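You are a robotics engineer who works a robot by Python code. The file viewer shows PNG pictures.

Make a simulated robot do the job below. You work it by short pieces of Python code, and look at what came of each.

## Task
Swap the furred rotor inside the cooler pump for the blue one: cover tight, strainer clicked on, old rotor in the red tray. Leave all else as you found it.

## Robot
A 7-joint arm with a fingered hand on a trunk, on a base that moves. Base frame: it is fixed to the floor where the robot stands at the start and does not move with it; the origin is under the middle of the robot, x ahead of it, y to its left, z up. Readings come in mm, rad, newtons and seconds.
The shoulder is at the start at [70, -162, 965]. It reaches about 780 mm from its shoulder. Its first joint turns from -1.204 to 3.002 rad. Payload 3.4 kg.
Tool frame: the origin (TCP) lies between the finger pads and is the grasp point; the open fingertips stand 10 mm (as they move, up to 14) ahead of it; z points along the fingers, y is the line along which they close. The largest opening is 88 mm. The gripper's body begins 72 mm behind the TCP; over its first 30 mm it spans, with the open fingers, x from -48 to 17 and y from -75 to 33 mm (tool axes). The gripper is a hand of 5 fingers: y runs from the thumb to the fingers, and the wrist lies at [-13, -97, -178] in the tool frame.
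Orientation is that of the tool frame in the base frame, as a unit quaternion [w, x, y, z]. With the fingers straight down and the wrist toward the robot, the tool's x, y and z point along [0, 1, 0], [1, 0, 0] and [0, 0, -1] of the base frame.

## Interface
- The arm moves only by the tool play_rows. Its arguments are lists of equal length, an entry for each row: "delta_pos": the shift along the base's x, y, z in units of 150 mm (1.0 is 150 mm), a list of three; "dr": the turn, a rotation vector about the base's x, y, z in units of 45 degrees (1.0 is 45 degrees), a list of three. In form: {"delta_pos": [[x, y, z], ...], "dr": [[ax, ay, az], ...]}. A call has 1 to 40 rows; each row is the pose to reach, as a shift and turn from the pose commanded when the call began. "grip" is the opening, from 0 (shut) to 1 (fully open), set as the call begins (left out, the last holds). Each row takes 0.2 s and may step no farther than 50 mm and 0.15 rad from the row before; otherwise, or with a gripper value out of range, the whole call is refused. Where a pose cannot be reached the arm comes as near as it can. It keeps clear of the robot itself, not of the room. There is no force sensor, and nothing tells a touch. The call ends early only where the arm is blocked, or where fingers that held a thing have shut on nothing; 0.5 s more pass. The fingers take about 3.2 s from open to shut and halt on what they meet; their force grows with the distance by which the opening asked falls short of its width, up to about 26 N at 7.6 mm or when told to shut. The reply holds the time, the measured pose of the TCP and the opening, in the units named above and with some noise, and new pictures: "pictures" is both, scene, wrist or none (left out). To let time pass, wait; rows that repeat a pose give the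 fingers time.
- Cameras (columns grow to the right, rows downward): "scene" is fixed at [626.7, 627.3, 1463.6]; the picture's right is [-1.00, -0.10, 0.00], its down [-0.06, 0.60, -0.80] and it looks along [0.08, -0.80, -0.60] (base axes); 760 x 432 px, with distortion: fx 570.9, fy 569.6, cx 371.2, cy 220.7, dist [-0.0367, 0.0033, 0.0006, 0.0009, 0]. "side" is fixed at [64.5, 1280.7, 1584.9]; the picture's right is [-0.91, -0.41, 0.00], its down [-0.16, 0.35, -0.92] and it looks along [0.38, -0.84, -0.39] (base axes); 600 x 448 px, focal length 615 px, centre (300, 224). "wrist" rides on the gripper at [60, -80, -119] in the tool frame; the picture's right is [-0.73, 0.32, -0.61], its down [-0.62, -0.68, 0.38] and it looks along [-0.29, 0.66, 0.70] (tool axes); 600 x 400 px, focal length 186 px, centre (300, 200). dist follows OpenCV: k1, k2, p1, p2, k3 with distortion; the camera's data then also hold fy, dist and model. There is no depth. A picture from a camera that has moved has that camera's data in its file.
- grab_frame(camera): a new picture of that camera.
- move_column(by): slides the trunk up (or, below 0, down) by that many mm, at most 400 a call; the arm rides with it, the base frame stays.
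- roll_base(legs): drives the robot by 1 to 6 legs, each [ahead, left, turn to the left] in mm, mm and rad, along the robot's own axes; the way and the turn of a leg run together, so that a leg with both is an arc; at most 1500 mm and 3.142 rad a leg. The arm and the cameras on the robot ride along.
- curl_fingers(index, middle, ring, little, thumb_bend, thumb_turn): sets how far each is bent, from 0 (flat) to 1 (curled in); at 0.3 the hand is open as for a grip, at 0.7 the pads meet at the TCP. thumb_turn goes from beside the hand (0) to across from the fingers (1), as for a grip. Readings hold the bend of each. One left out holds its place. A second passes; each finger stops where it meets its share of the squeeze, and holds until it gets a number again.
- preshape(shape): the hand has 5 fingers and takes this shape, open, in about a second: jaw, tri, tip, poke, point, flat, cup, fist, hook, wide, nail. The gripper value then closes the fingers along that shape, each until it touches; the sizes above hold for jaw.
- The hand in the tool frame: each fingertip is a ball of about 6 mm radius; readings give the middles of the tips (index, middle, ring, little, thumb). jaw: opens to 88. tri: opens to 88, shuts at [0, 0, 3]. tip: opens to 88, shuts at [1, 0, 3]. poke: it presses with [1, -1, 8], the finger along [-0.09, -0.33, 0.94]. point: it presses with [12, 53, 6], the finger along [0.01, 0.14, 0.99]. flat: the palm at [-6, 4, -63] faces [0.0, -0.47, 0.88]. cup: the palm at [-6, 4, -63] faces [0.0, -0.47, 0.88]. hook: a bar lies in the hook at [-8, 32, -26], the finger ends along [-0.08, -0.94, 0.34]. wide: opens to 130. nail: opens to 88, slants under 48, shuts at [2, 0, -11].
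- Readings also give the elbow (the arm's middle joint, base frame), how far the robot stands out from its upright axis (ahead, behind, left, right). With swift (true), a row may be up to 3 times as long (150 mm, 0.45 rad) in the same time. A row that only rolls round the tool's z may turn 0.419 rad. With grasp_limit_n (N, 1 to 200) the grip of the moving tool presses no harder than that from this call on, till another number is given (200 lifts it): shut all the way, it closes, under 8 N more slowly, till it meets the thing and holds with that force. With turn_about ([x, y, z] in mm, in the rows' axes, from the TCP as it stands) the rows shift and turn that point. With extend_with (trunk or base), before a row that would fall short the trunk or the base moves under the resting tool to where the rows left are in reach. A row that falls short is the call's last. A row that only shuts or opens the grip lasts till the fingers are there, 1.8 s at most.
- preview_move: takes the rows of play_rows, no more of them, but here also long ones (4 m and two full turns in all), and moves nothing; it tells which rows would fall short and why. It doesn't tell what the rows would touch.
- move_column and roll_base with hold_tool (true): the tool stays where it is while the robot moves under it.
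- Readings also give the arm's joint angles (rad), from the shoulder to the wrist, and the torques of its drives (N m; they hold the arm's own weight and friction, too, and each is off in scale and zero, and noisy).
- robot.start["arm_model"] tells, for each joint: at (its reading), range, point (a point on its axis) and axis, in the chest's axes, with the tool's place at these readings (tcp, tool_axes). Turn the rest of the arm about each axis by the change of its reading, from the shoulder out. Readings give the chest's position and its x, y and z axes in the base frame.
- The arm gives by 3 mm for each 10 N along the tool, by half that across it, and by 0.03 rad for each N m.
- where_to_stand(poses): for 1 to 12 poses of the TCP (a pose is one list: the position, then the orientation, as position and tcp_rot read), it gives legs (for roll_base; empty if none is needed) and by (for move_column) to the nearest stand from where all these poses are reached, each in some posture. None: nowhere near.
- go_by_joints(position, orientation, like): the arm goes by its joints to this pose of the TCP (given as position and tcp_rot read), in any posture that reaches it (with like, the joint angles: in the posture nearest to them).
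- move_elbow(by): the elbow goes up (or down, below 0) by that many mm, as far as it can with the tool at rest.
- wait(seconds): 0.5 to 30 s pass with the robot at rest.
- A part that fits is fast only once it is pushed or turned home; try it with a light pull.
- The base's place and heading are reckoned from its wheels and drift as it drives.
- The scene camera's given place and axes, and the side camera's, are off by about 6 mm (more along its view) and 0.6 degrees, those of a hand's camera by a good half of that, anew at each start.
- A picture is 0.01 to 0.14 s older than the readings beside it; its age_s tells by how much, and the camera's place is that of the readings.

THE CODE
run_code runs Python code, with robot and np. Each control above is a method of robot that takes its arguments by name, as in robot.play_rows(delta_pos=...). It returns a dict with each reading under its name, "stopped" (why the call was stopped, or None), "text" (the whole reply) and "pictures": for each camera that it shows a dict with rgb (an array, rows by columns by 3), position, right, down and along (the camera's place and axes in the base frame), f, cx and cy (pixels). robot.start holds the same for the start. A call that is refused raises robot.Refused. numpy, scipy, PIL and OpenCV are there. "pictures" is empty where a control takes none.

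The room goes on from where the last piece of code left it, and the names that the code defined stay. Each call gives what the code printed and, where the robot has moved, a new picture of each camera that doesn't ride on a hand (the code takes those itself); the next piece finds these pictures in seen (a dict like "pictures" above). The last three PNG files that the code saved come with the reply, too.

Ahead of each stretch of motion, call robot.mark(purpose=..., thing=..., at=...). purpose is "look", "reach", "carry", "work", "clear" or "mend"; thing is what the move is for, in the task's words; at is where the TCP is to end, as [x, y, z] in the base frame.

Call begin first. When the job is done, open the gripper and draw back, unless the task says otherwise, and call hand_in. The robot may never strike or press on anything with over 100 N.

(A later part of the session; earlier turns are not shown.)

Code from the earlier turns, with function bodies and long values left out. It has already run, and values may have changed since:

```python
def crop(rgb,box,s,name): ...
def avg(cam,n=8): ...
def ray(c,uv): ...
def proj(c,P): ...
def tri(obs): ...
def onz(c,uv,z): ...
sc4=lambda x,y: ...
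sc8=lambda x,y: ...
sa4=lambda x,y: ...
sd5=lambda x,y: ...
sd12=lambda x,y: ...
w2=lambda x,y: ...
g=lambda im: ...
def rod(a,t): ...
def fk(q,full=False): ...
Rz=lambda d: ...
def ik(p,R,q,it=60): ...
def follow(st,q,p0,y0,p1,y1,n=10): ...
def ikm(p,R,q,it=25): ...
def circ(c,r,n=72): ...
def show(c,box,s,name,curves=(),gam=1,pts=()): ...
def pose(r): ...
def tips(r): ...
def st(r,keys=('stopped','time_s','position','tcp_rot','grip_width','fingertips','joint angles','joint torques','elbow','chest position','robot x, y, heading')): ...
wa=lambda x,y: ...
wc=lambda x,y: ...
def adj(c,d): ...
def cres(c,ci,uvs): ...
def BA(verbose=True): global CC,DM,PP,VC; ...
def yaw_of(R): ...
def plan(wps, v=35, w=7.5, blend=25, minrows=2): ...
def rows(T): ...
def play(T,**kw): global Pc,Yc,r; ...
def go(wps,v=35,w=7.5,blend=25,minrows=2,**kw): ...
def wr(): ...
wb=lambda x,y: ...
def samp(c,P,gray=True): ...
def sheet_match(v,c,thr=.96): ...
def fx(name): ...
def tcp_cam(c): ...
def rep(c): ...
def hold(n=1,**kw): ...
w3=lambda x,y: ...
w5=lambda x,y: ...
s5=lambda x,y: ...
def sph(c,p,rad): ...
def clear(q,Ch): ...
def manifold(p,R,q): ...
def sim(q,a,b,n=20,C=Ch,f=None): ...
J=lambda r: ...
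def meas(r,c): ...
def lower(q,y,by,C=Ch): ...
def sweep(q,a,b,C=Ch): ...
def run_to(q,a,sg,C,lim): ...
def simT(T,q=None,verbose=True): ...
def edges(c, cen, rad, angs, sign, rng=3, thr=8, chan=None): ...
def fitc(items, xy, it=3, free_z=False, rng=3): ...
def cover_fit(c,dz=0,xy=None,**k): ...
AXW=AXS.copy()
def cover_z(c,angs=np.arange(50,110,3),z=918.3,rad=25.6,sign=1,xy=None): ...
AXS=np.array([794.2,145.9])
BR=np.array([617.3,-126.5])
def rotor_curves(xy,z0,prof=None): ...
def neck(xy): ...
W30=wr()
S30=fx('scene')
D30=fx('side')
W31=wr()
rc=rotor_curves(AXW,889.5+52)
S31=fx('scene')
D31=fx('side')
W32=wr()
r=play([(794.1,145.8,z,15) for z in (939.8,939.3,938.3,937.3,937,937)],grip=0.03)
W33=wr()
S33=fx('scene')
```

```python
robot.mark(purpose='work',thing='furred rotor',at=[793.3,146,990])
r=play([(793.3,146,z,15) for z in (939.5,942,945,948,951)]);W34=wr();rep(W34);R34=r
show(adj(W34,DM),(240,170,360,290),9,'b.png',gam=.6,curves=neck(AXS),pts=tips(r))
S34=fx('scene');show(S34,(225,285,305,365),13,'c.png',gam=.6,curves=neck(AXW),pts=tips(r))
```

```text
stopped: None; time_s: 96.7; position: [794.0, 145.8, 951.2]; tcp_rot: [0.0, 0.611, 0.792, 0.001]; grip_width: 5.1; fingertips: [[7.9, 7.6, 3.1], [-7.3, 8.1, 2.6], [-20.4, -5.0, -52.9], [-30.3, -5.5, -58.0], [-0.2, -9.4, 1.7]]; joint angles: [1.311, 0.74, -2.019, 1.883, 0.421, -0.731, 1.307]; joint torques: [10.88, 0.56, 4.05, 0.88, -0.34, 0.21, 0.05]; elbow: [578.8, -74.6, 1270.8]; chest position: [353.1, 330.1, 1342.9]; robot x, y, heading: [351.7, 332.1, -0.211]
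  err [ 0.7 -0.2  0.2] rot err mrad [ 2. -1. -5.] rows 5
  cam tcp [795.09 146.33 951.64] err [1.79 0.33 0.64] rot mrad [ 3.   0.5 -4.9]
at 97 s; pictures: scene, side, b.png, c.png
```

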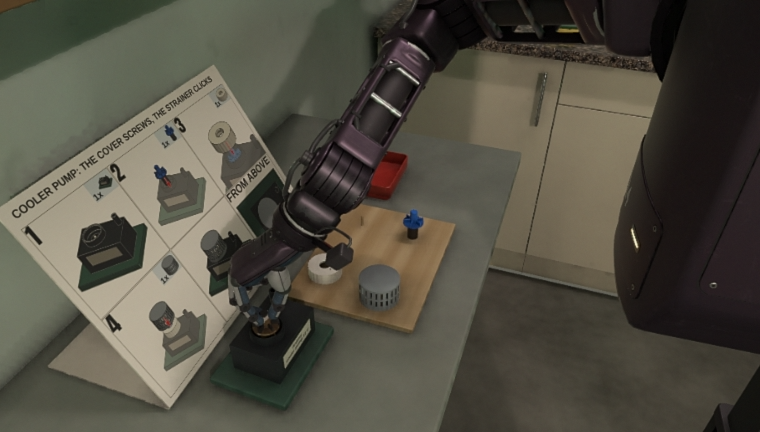

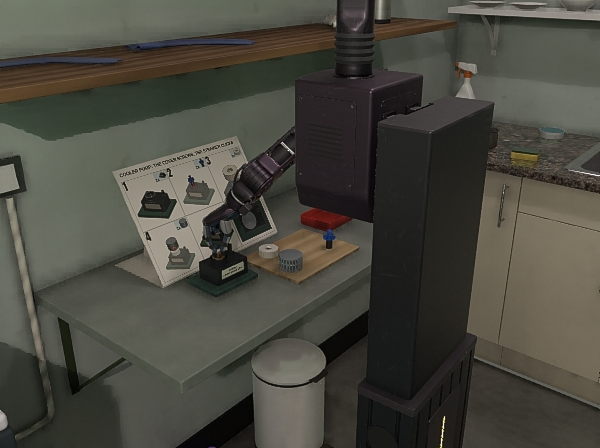

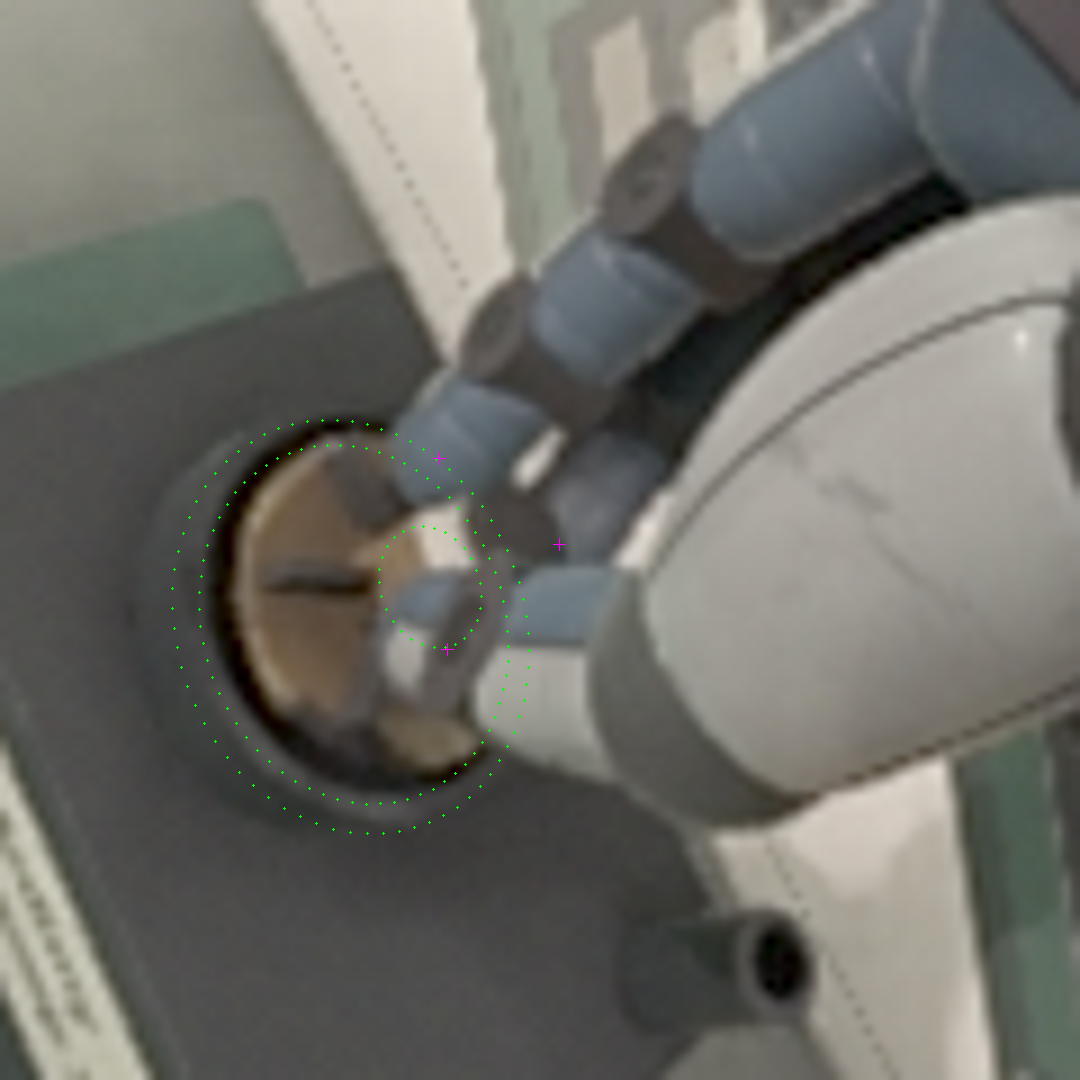

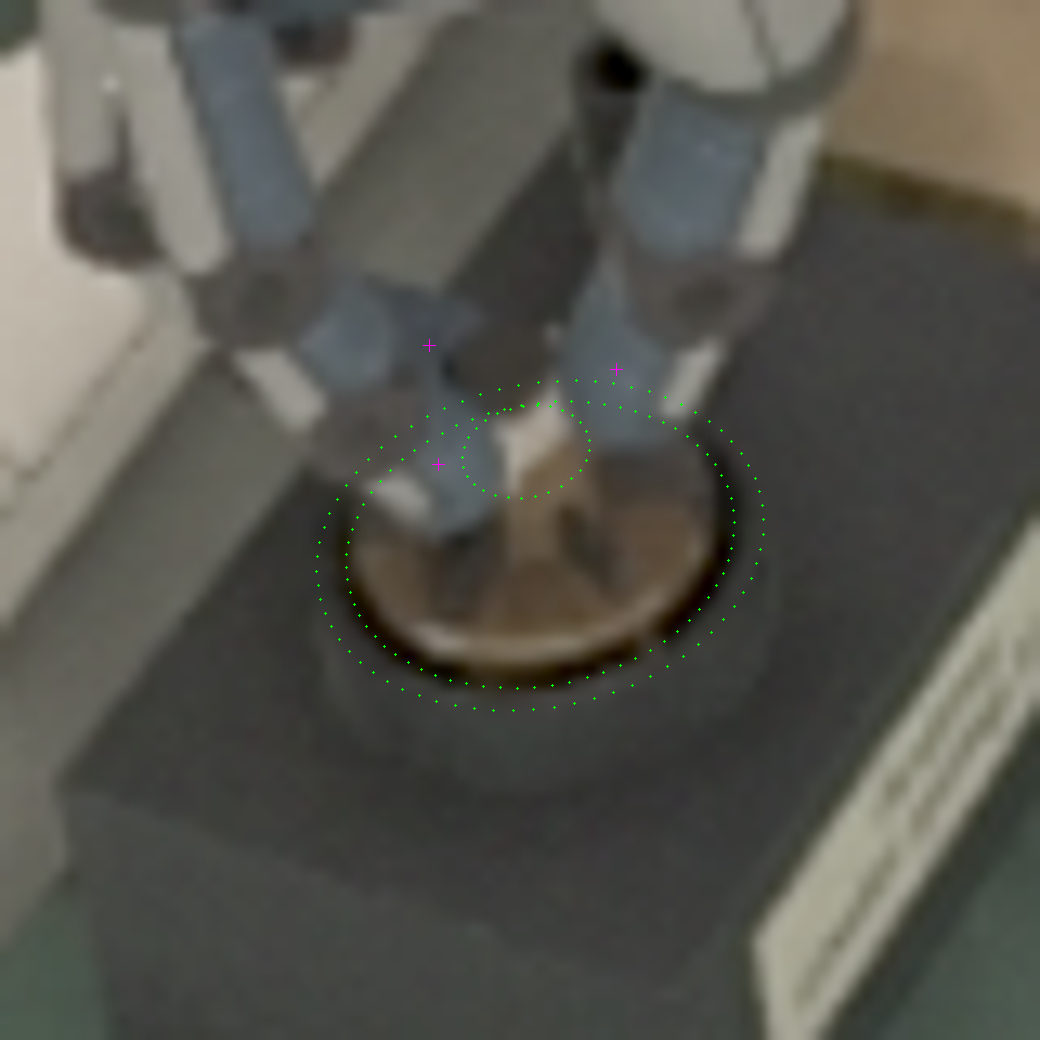

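```python
r=play([(793.3,146,z,15) for z in (955,961,968,976,985,991)]);W35=wr();rep(W35);R35=r
rc=rotor_curves(AXW,889.5+51)
show(adj(W35,DM),(220,180,340,300),9,'b.png',gam=.6,curves=rotor_curves(AXS,889.5+51))
S35=fx('scene');show(S35,(225,260,305,350),12,'c.png',gam=.6,curves=rc)
D35=fx('side');show(D35,(195,215,245,270),20,'a.png',gam=.6,curves=rc)
```

```text
stopped: None; time_s: 98.2; position: [793.0, 147.4, 989.8]; tcp_rot: [0.0, 0.611, 0.792, 0.001]; grip_width: 4.7; fingertips: [[7.1, 6.9, 3.0], [-7.3, 8.1, 2.6], [-20.5, -3.9, -53.8], [-31.1, -4.8, -59.4], [-0.2, -9.4, 1.7]]; joint angles: [1.421, 0.77, -2.033, 1.979, 0.513, -0.777, 1.283]; joint torques: [10.9, 0.23, 4.13, 0.76, -0.27, 0.22, 0.05]; elbow: [577.5, -83.2, 1296.6]; chest position: [353.0, 330.1, 1343.3]; robot x, y, heading: [351.7, 332.1, -0.211]
  err [-0.3  1.4 -1.2] rot err mrad [ 2. -1. -5.] rows 6
  cam tcp [794.77 145.81 989.83] err [ 1.47 -0.19 -1.17] rot mrad [ 5.8 -0.5 -3.3]
at 98 s; pictures: scene, side, b.png, c.png, a.png
```

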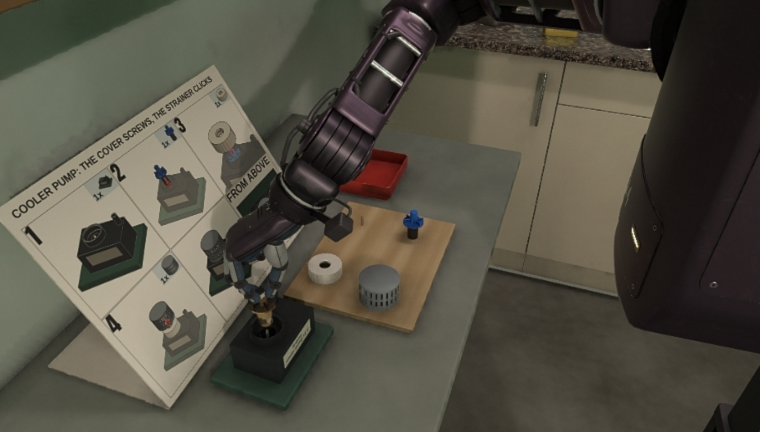

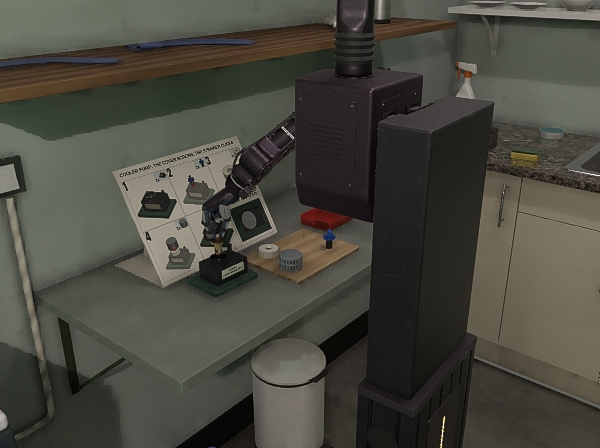

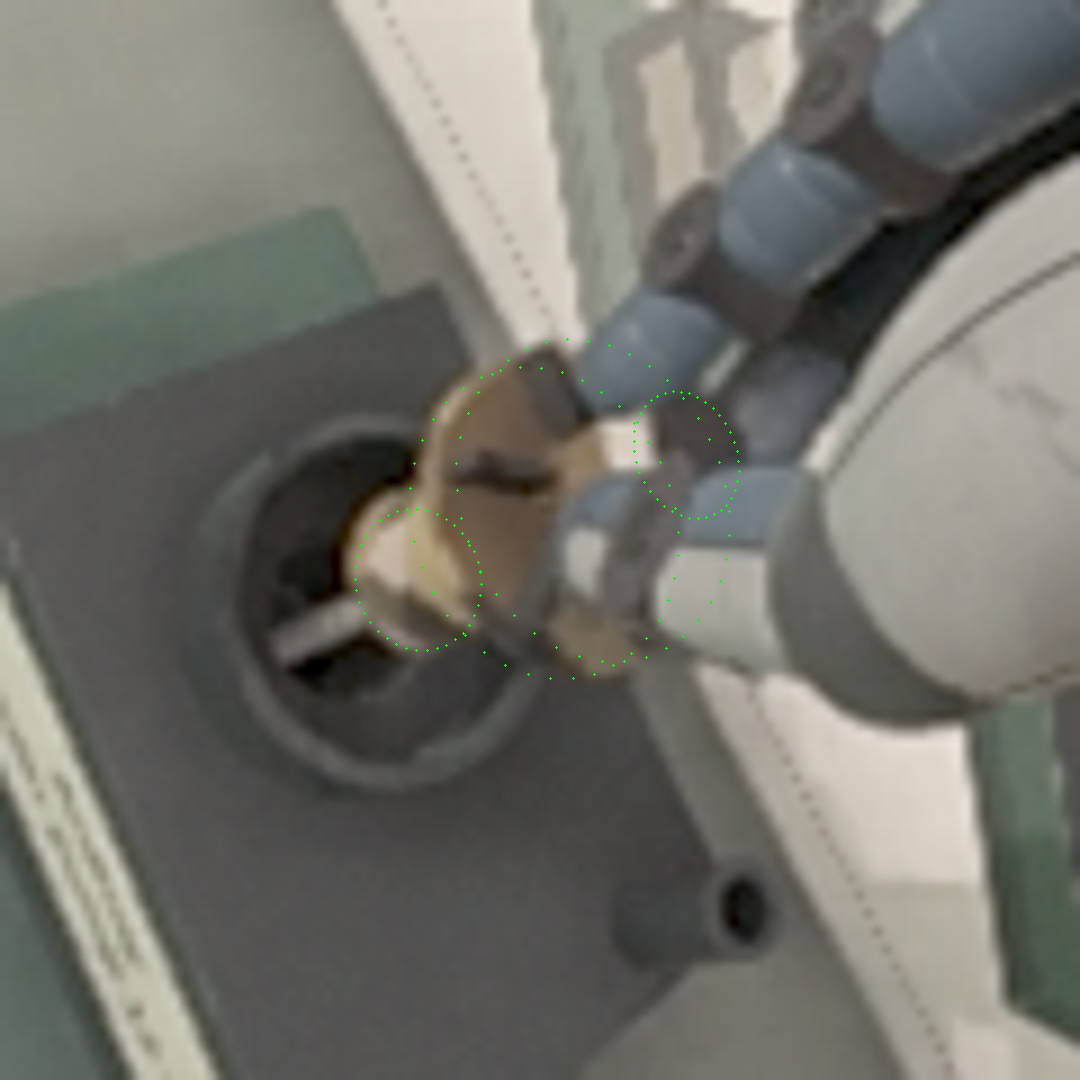

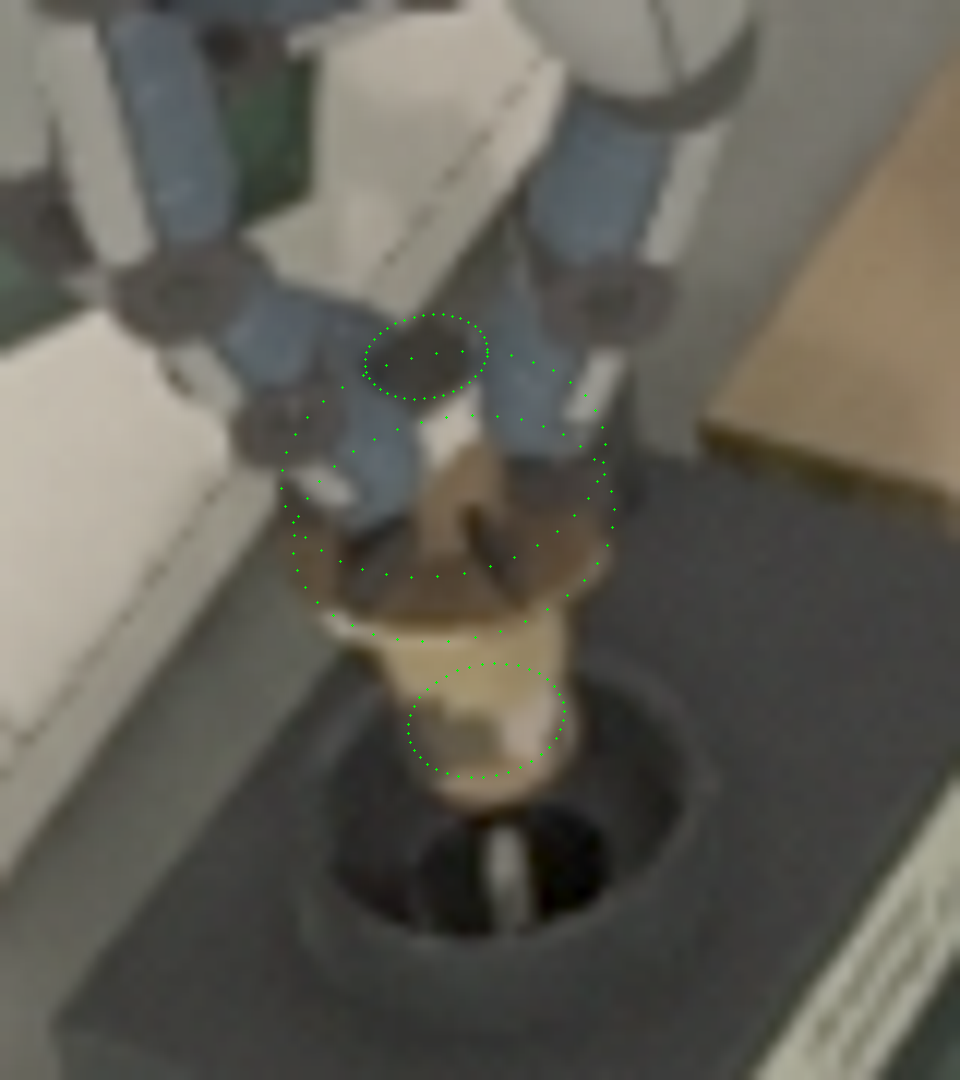

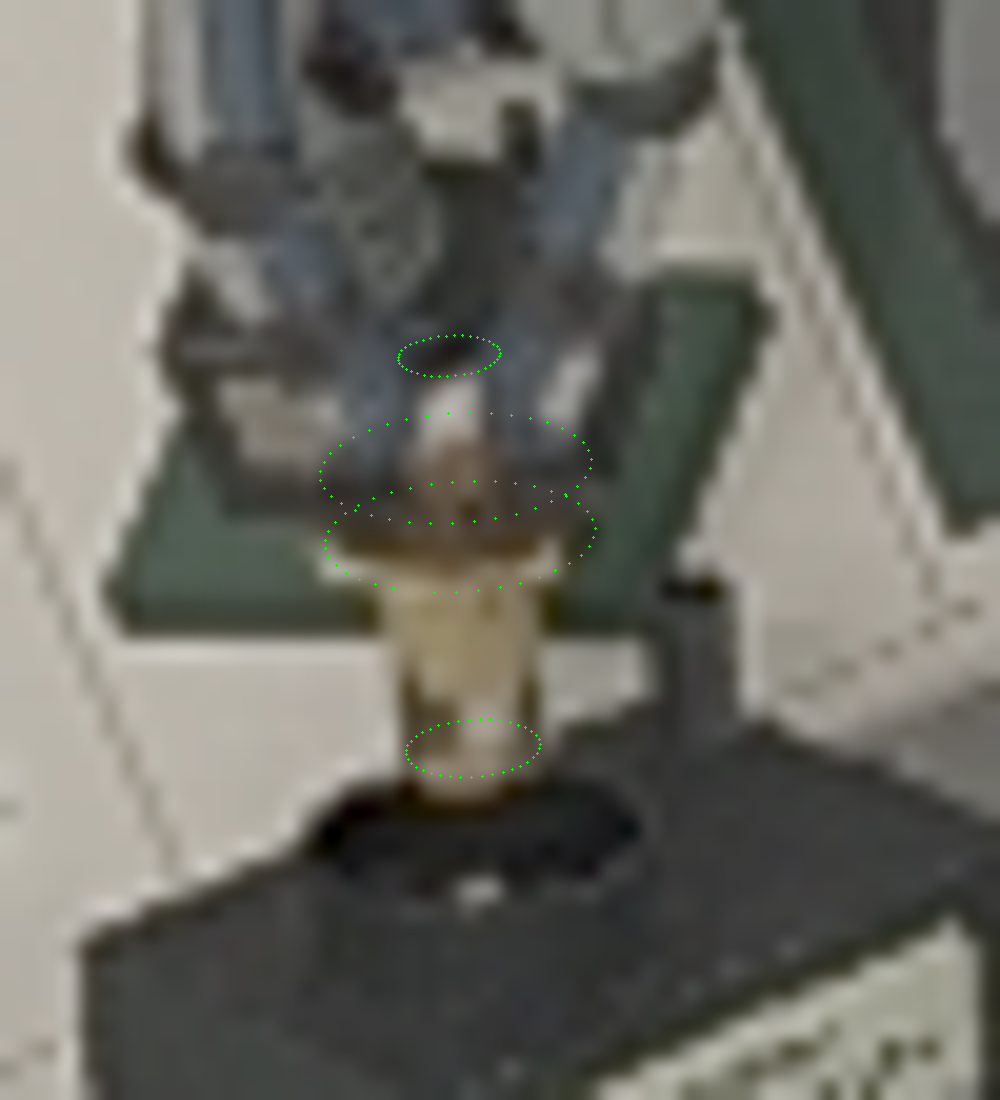

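```python
print('tray inner corner',tri([(VC['scene'],sc4(640,113)),(VC['side'],sd5(1127,407)),(VC['w1'],wc(980,428))]))
print('table corner',tri([(VC['scene'],(521,152)),(VC['side'],(437,224)),(VC['w0'],w2(626,643))]))
for yt in(-45,-55,-65):
    T=plan([(765,110,1000,8),(715,-120,990,-30),(696,-305,975,yt),(696,-305,925,yt)],v=34,blend=40);simT(T)
    print(robot.preview_move(**rows(T))['text'].split('fingertips')[0],len(T))
```

```text
tray inner corner (array([ 731. , -379.9,  865.2]), [0.7, 0.8, 0.4])
table corner (array([ 397. , -442.2,  857.5]), [3.2, 3.5, 2.4])
sim: shelf clear 87 ok True end q [ 1.25  1.15 -2.16  1.01  1.14 -0.23  1.1 ]
every row is in reach
 17
sim: shelf clear 87 ok True end q [ 1.23  1.14 -2.09  1.05  0.94 -0.39  1.41]
every row is in reach
 17
sim: shelf clear 87 ok True end q [ 1.22  1.12 -2.05  1.06  0.89 -0.53  1.58]
every row is in reach
 17
at 98 s; pictures: scene, side
```

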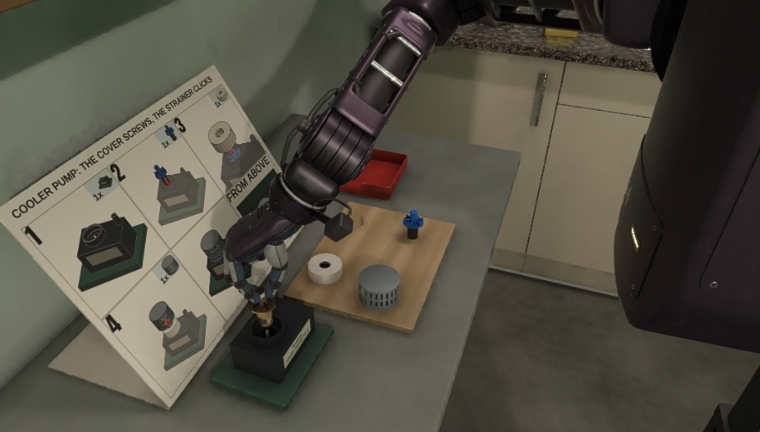

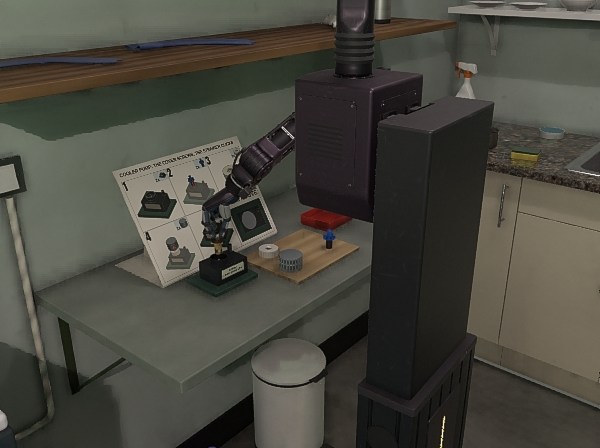

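```python
robot.mark(purpose='carry',thing='furred rotor',at=[696,-305,917.5])
T=np.r_[plan([(765,110,1000,8),(715,-120,990,-30),(696,-305,975,-55),(696,-305,925,-55)],v=34,blend=40),[(696,-305,920,-55),(696,-305,917.5,-55)]]
r=play(T);W36=wr();rep(W36);R36=r
rc=rotor_curves([696,-305],865)
show(adj(W36,DM),(170,130,370,350),5,'a.png',gam=.7,curves=rc)
S36=fx('scene');show(S36,(320,110,430,250),8,'b.png',gam=.6,curves=rc)
D36=fx('side')
show(S36,(235,300,300,360),16,'c.png',gam=.6,curves=[circ([*AXW,924],2,12),circ([*AXW,918.3],10),circ([*AXW,929.7],18.5)])
```

```text
stopped: None; time_s: 102.6; position: [696.3, -305.6, 918.6]; tcp_rot: [-0.001, 0.954, 0.301, 0.002]; grip_width: 5.0; fingertips: [[7.2, 5.7, 2.8], [-7.3, 8.3, 3.0], [-21.2, -4.2, -54.8], [-31.7, -5.0, -59.6], [-0.7, -9.3, 2.6]]; joint angles: [1.213, 1.152, -2.066, 1.075, 0.874, -0.398, 1.459]; joint torques: [8.91, 3.91, 2.67, -1.4, -0.18, 0.08, 0.07]; elbow: [459.2, -134.9, 1277.7]; chest position: [352.9, 328.4, 1340.1]; robot x, y, heading: [351.7, 332.1, -0.211]
  err [ 0.3 -0.6  1.1] rot err mrad [ 3. -3.  0.] rows 19
  cam tcp [ 697.44 -305.69  917.33] err [ 1.44 -0.69 -0.17] rot mrad [ 3.5 -5.7 -0.2]
at 103 s; pictures: scene, side, a.png, b.png, c.png
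```

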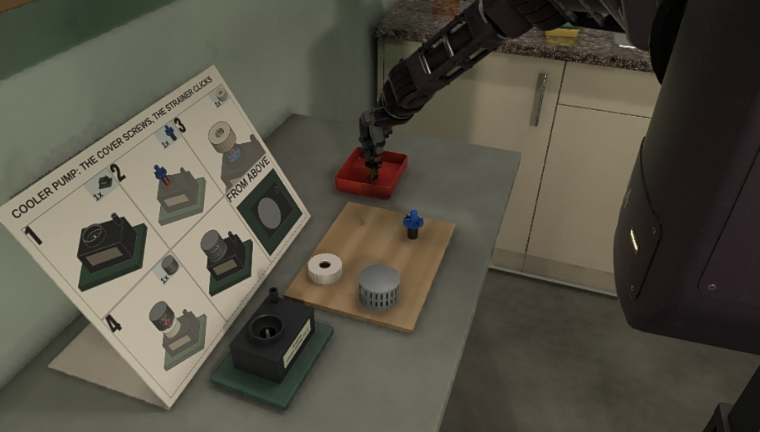

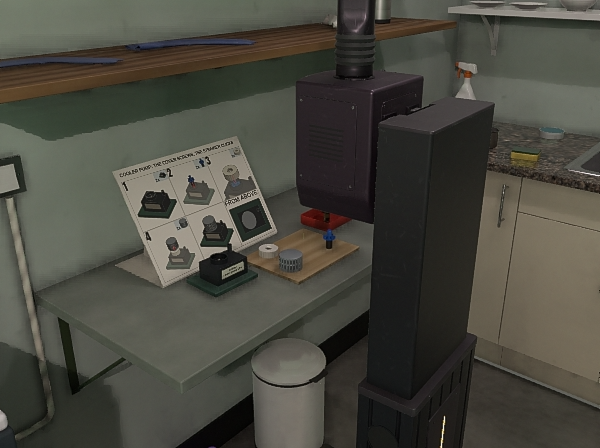

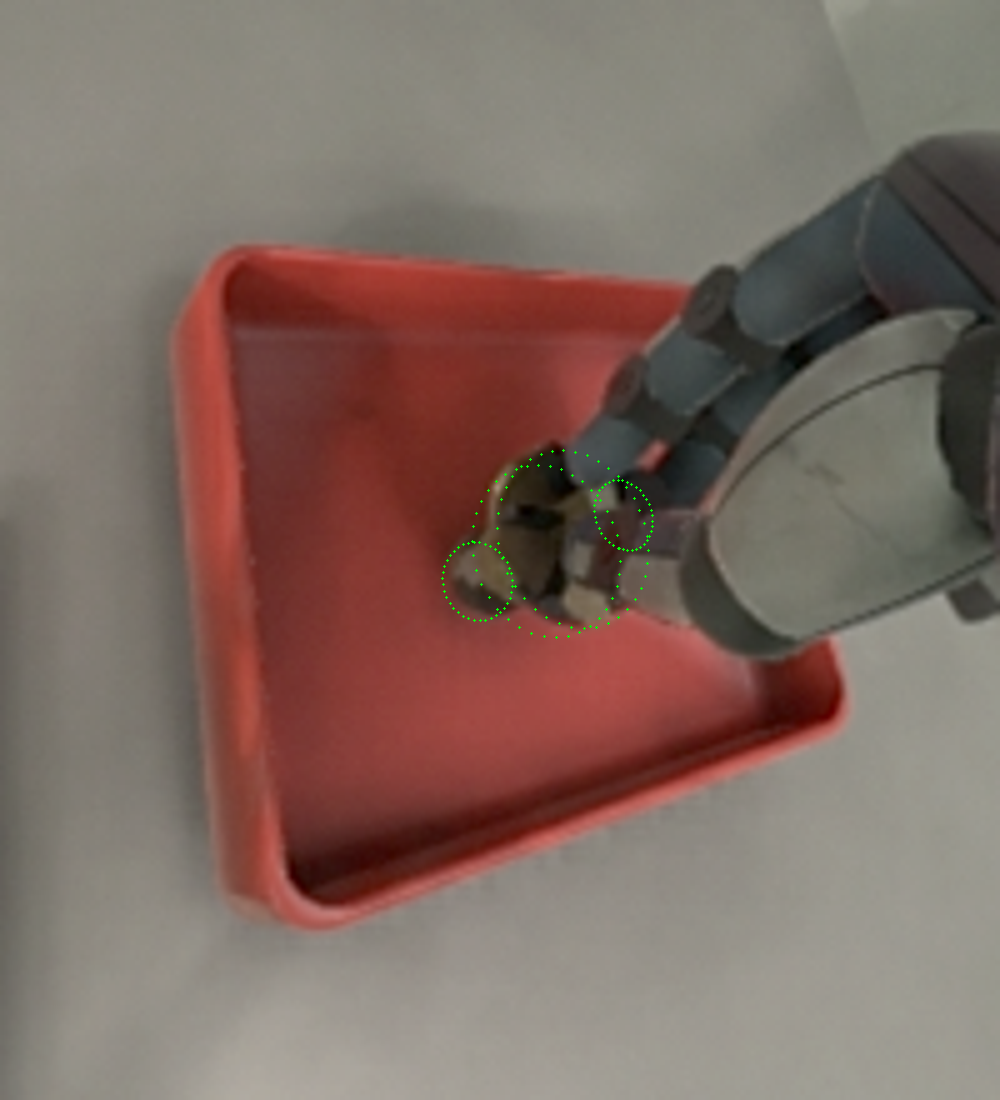

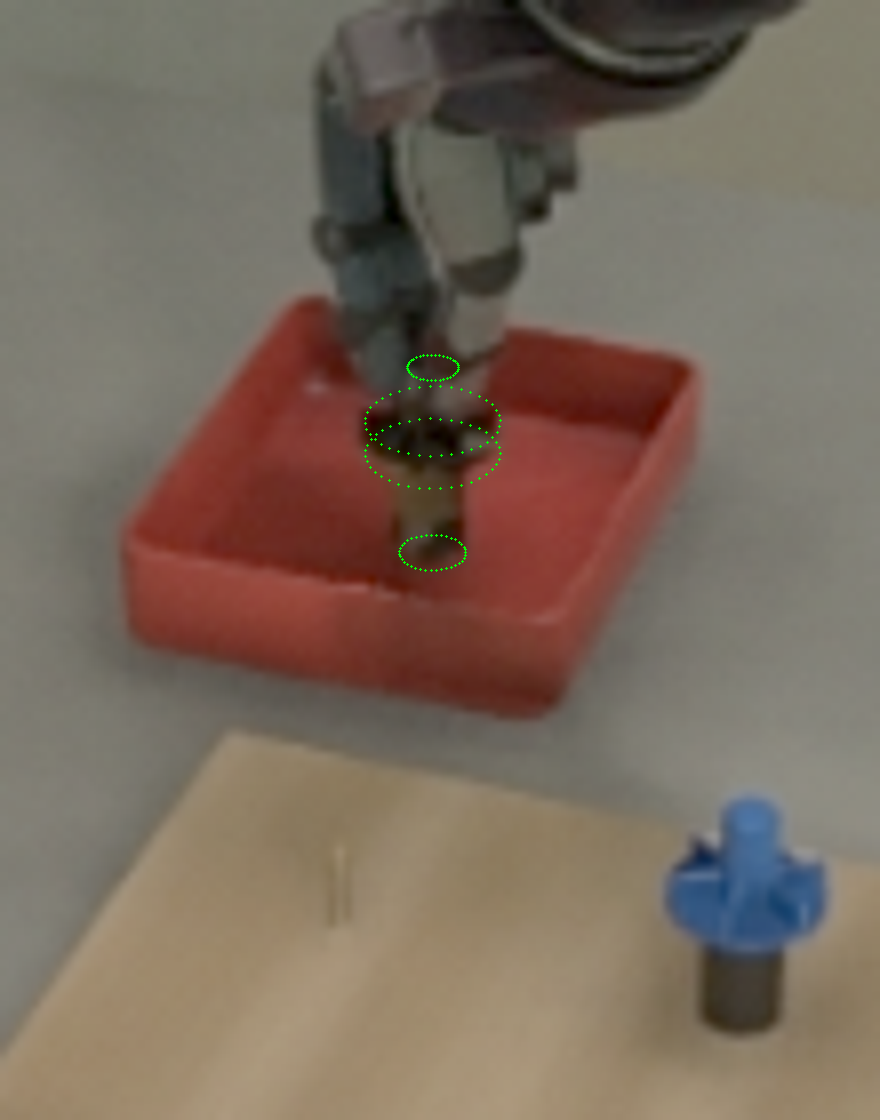

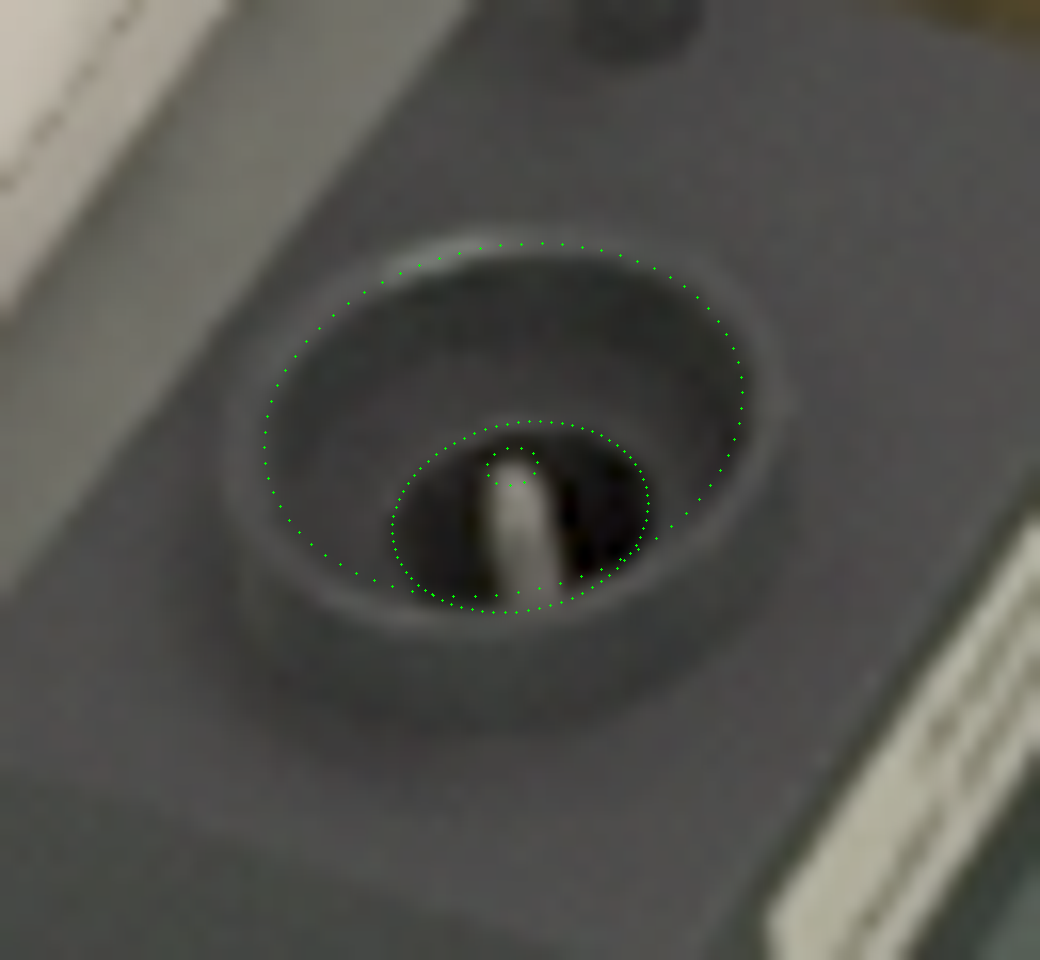

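```python
r=play([(696,-305,916,-55),(696,-305,915,-55)])
robot.mark(purpose='clear',thing='furred rotor',at=[696,-305,950])
r=hold(grip=0.32);W37=wr();S37=fx('scene')
robot.mark(purpose='reach',thing='blue rotor',at=[*BR,918])
for yb in (-35,-25,-15):
    T=plan([(696,-305,962,-55),(*BR,962,yb),(*BR,943,yb)],v=32,blend=22);simT(T)
T=plan([(696,-305,962,-55),(*BR,962,-25),(*BR,943,-25)],v=32,blend=22)
r=play(T);W38=wr();rep(W38);R38=r
show(adj(W38,DM),(220,180,360,320),8,'a.png',gam=.7,curves=rotor_curves(BR,869))
S38=fx('scene');show(S38,(320,130,470,260),8,'b.png',gam=.6,pts=tips(r))
```

```text
stopped: None; time_s: 103.3; position: [696.5, -305.9, 915.8]; tcp_rot: [-0.001, 0.954, 0.301, 0.002]; grip_width: 4.6; fingertips: [[7.2, 5.7, 2.8], [-7.3, 8.3, 3.0], [-21.2, -4.2, -54.8], [-31.7, -5.0, -59.6], [-0.7, -9.3, 2.6]]; joint angles: [1.204, 1.145, -2.065, 1.065, 0.873, -0.393, 1.464]; joint torques: [7.91, 3.44, 2.65, -1.76, -0.25, 0.08, 0.13]; elbow: [463.2, -136.3, 1273.7]; chest position: [353.0, 328.4, 1340.1]; robot x, y, heading: [351.7, 332.1, -0.211]
  err [ 0.5 -0.9  0.8] rot err mrad [ 3. -3.  0.] rows 2
stopped: None; time_s: 104.8; position: [696.3, -305.9, 916.0]; tcp_rot: [-0.001, 0.954, 0.301, 0.002]; grip_width: 28.1; fingertips: [[7.7, 19.2, 3.0], [-8.3, 20.2, 3.6], [-20.6, -5.3, -47.3], [-31.3, -5.7, -54.0], [0.3, -21.4, 2.8]]; joint angles: [1.204, 1.147, -2.065, 1.066, 0.873, -0.393, 1.464]; joint torques: [7.92, 3.67, 2.43, -1.87, -0.17, 0.1, 0.07]; elbow: [462.8, -133.2, 1273.1]; chest position: [352.9, 328.5, 1340.1]; robot x, y, heading: [351.7, 332.1, -0.211]
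  err [ 0.3 -0.9  1. ] rot err mrad [ 3. -3.  0.] rows 1
sim: shelf clear 179 ok True end q [ 1.21  1.49 -2.1   1.99  0.13 -0.73  1.82]
sim: shelf clear 179 ok True end q [ 1.22  1.52 -2.11  1.96  0.1  -0.56  1.69]
sim: shelf clear 179 ok True end q [ 1.24  1.54 -2.13  1.91  0.12 -0.4   1.52]
stopped: None; time_s: 107.9; position: [616.4, -125.9, 944.7]; tcp_rot: [-0.003, 0.844, 0.536, 0.001]; grip_width: 28.1; fingertips: [[7.7, 19.2, 3.0], [-8.3, 20.2, 3.6], [-20.4, -6.2, -45.6], [-31.0, -6.2, -51.7], [0.3, -21.4, 2.8]]; joint angles: [1.189, 1.525, -2.07, 1.981, 0.115, -0.585, 1.674]; joint torques: [3.71, 3.01, 3.14, 0.5, -0.2, 0.06, 0.02]; elbow: [355.5, -148.9, 1317.8]; chest position: [351.7, 328.6, 1342.0]; robot x, y, heading: [351.7, 332.1, -0.211]
  err [-0.9  0.6  1.7] rot err mrad [ 6.  2. -3.] rows 10
  cam tcp [ 617.93 -124.93  943.63] err [0.63 1.57 0.63] rot mrad [ 7.5  2.4 -0.8]
at 108 s; pictures: scene, side, a.png, b.png
```

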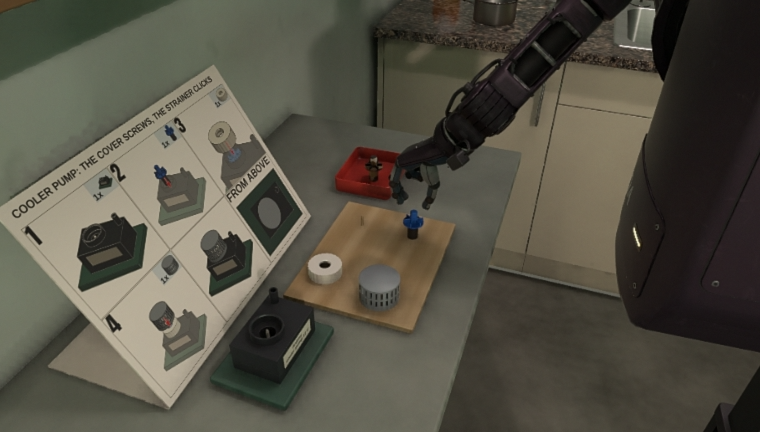

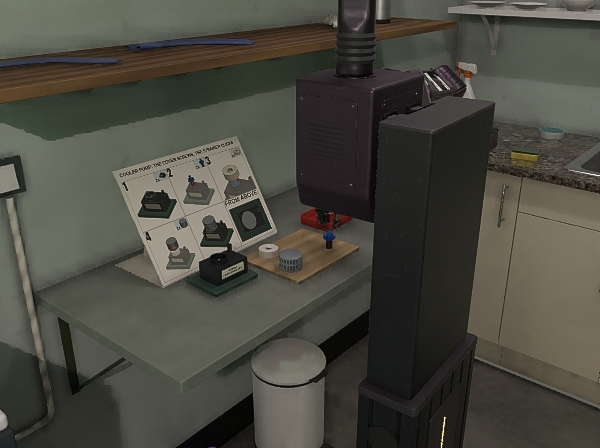

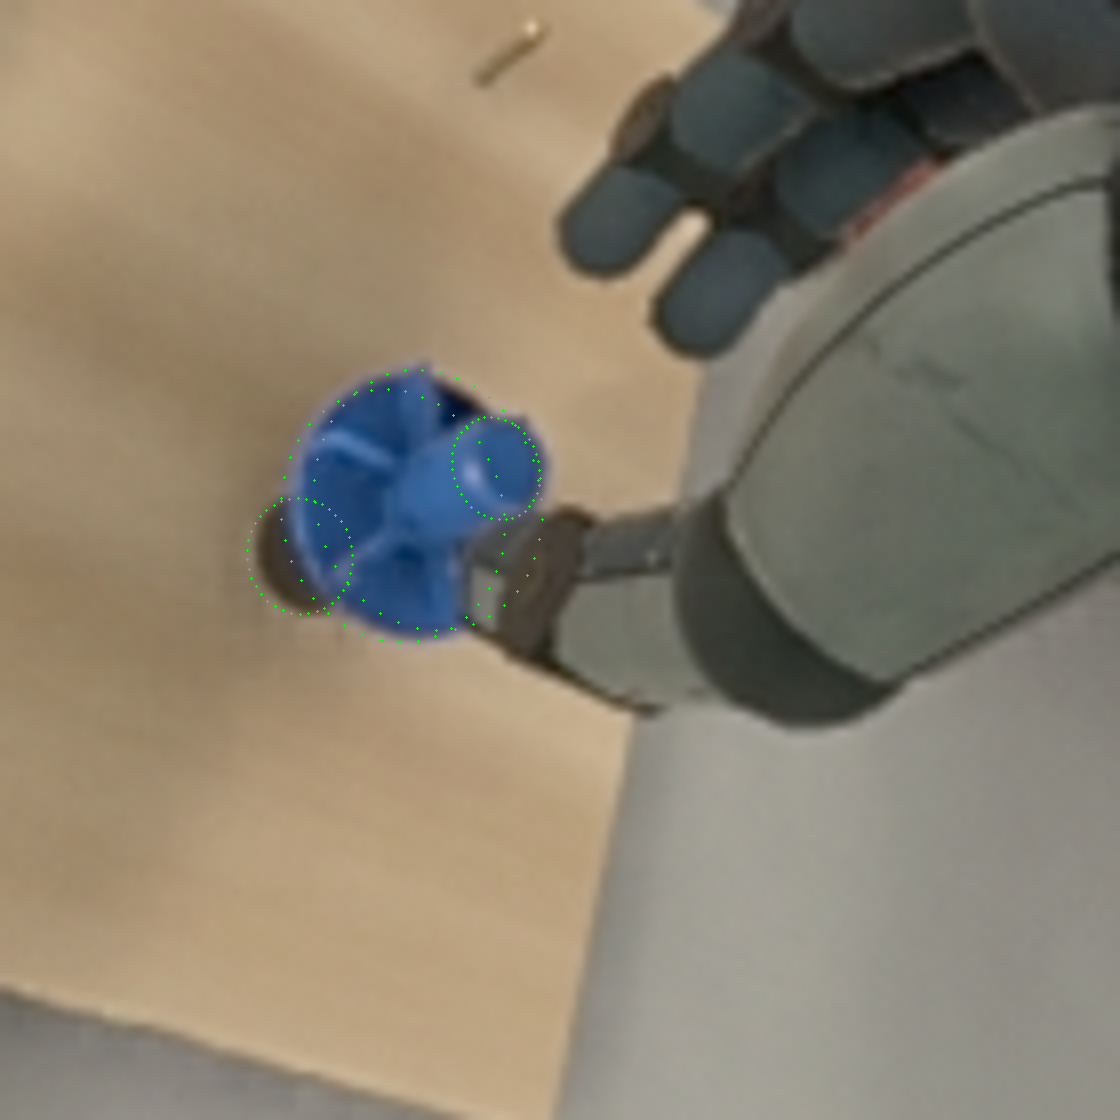

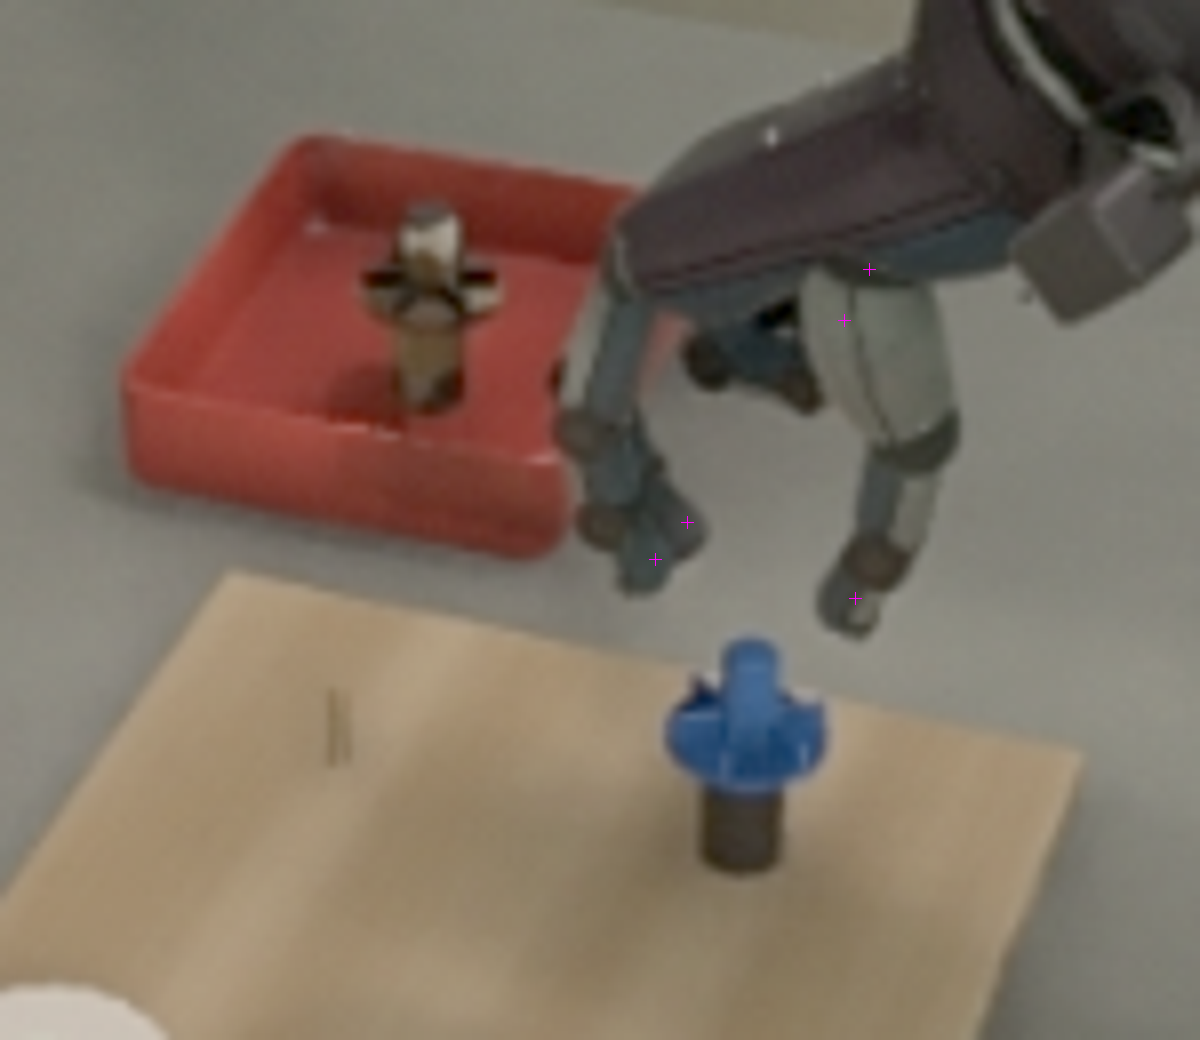

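```python
r=go([(616.9,-127.4,918.5,-25)],v=10,grip=0.25);W39=wr();rep(W39);R39=r
show(adj(W39,DM),(240,170,360,290),9,'a.png',gam=.6,curves=rotor_curves(BR,869))
S39=fx('scene');show(S39,(375,175,455,255),13,'b.png',gam=.6,pts=tips(r))
```

```text
stopped: None; time_s: 109.2; position: [616.8, -126.8, 918.8]; tcp_rot: [-0.003, 0.844, 0.536, 0.001]; grip_width: 24.1; fingertips: [[7.3, 17.0, 3.0], [-7.8, 16.8, 3.0], [-20.4, -6.2, -45.6], [-29.6, -5.5, -52.3], [0.1, -17.9, 1.5]]; joint angles: [1.117, 1.459, -2.077, 1.906, -0.014, -0.565, 1.824]; joint torques: [4.35, 3.82, 3.09, 0.57, -0.22, -0.03, 0.07]; elbow: [370.6, -150.5, 1303.2]; chest position: [352.0, 328.6, 1342.0]; robot x, y, heading: [351.7, 332.1, -0.211]
  err [-0.1  0.6  0.3] rot err mrad [ 6.  2. -3.] rows 5
  cam tcp [ 616.89 -126.16  919.5 ] err [-0.01  1.24  1.  ] rot mrad [ 8.8  2.8 -0.6]
at 109 s; pictures: scene, side, a.png, b.png
```

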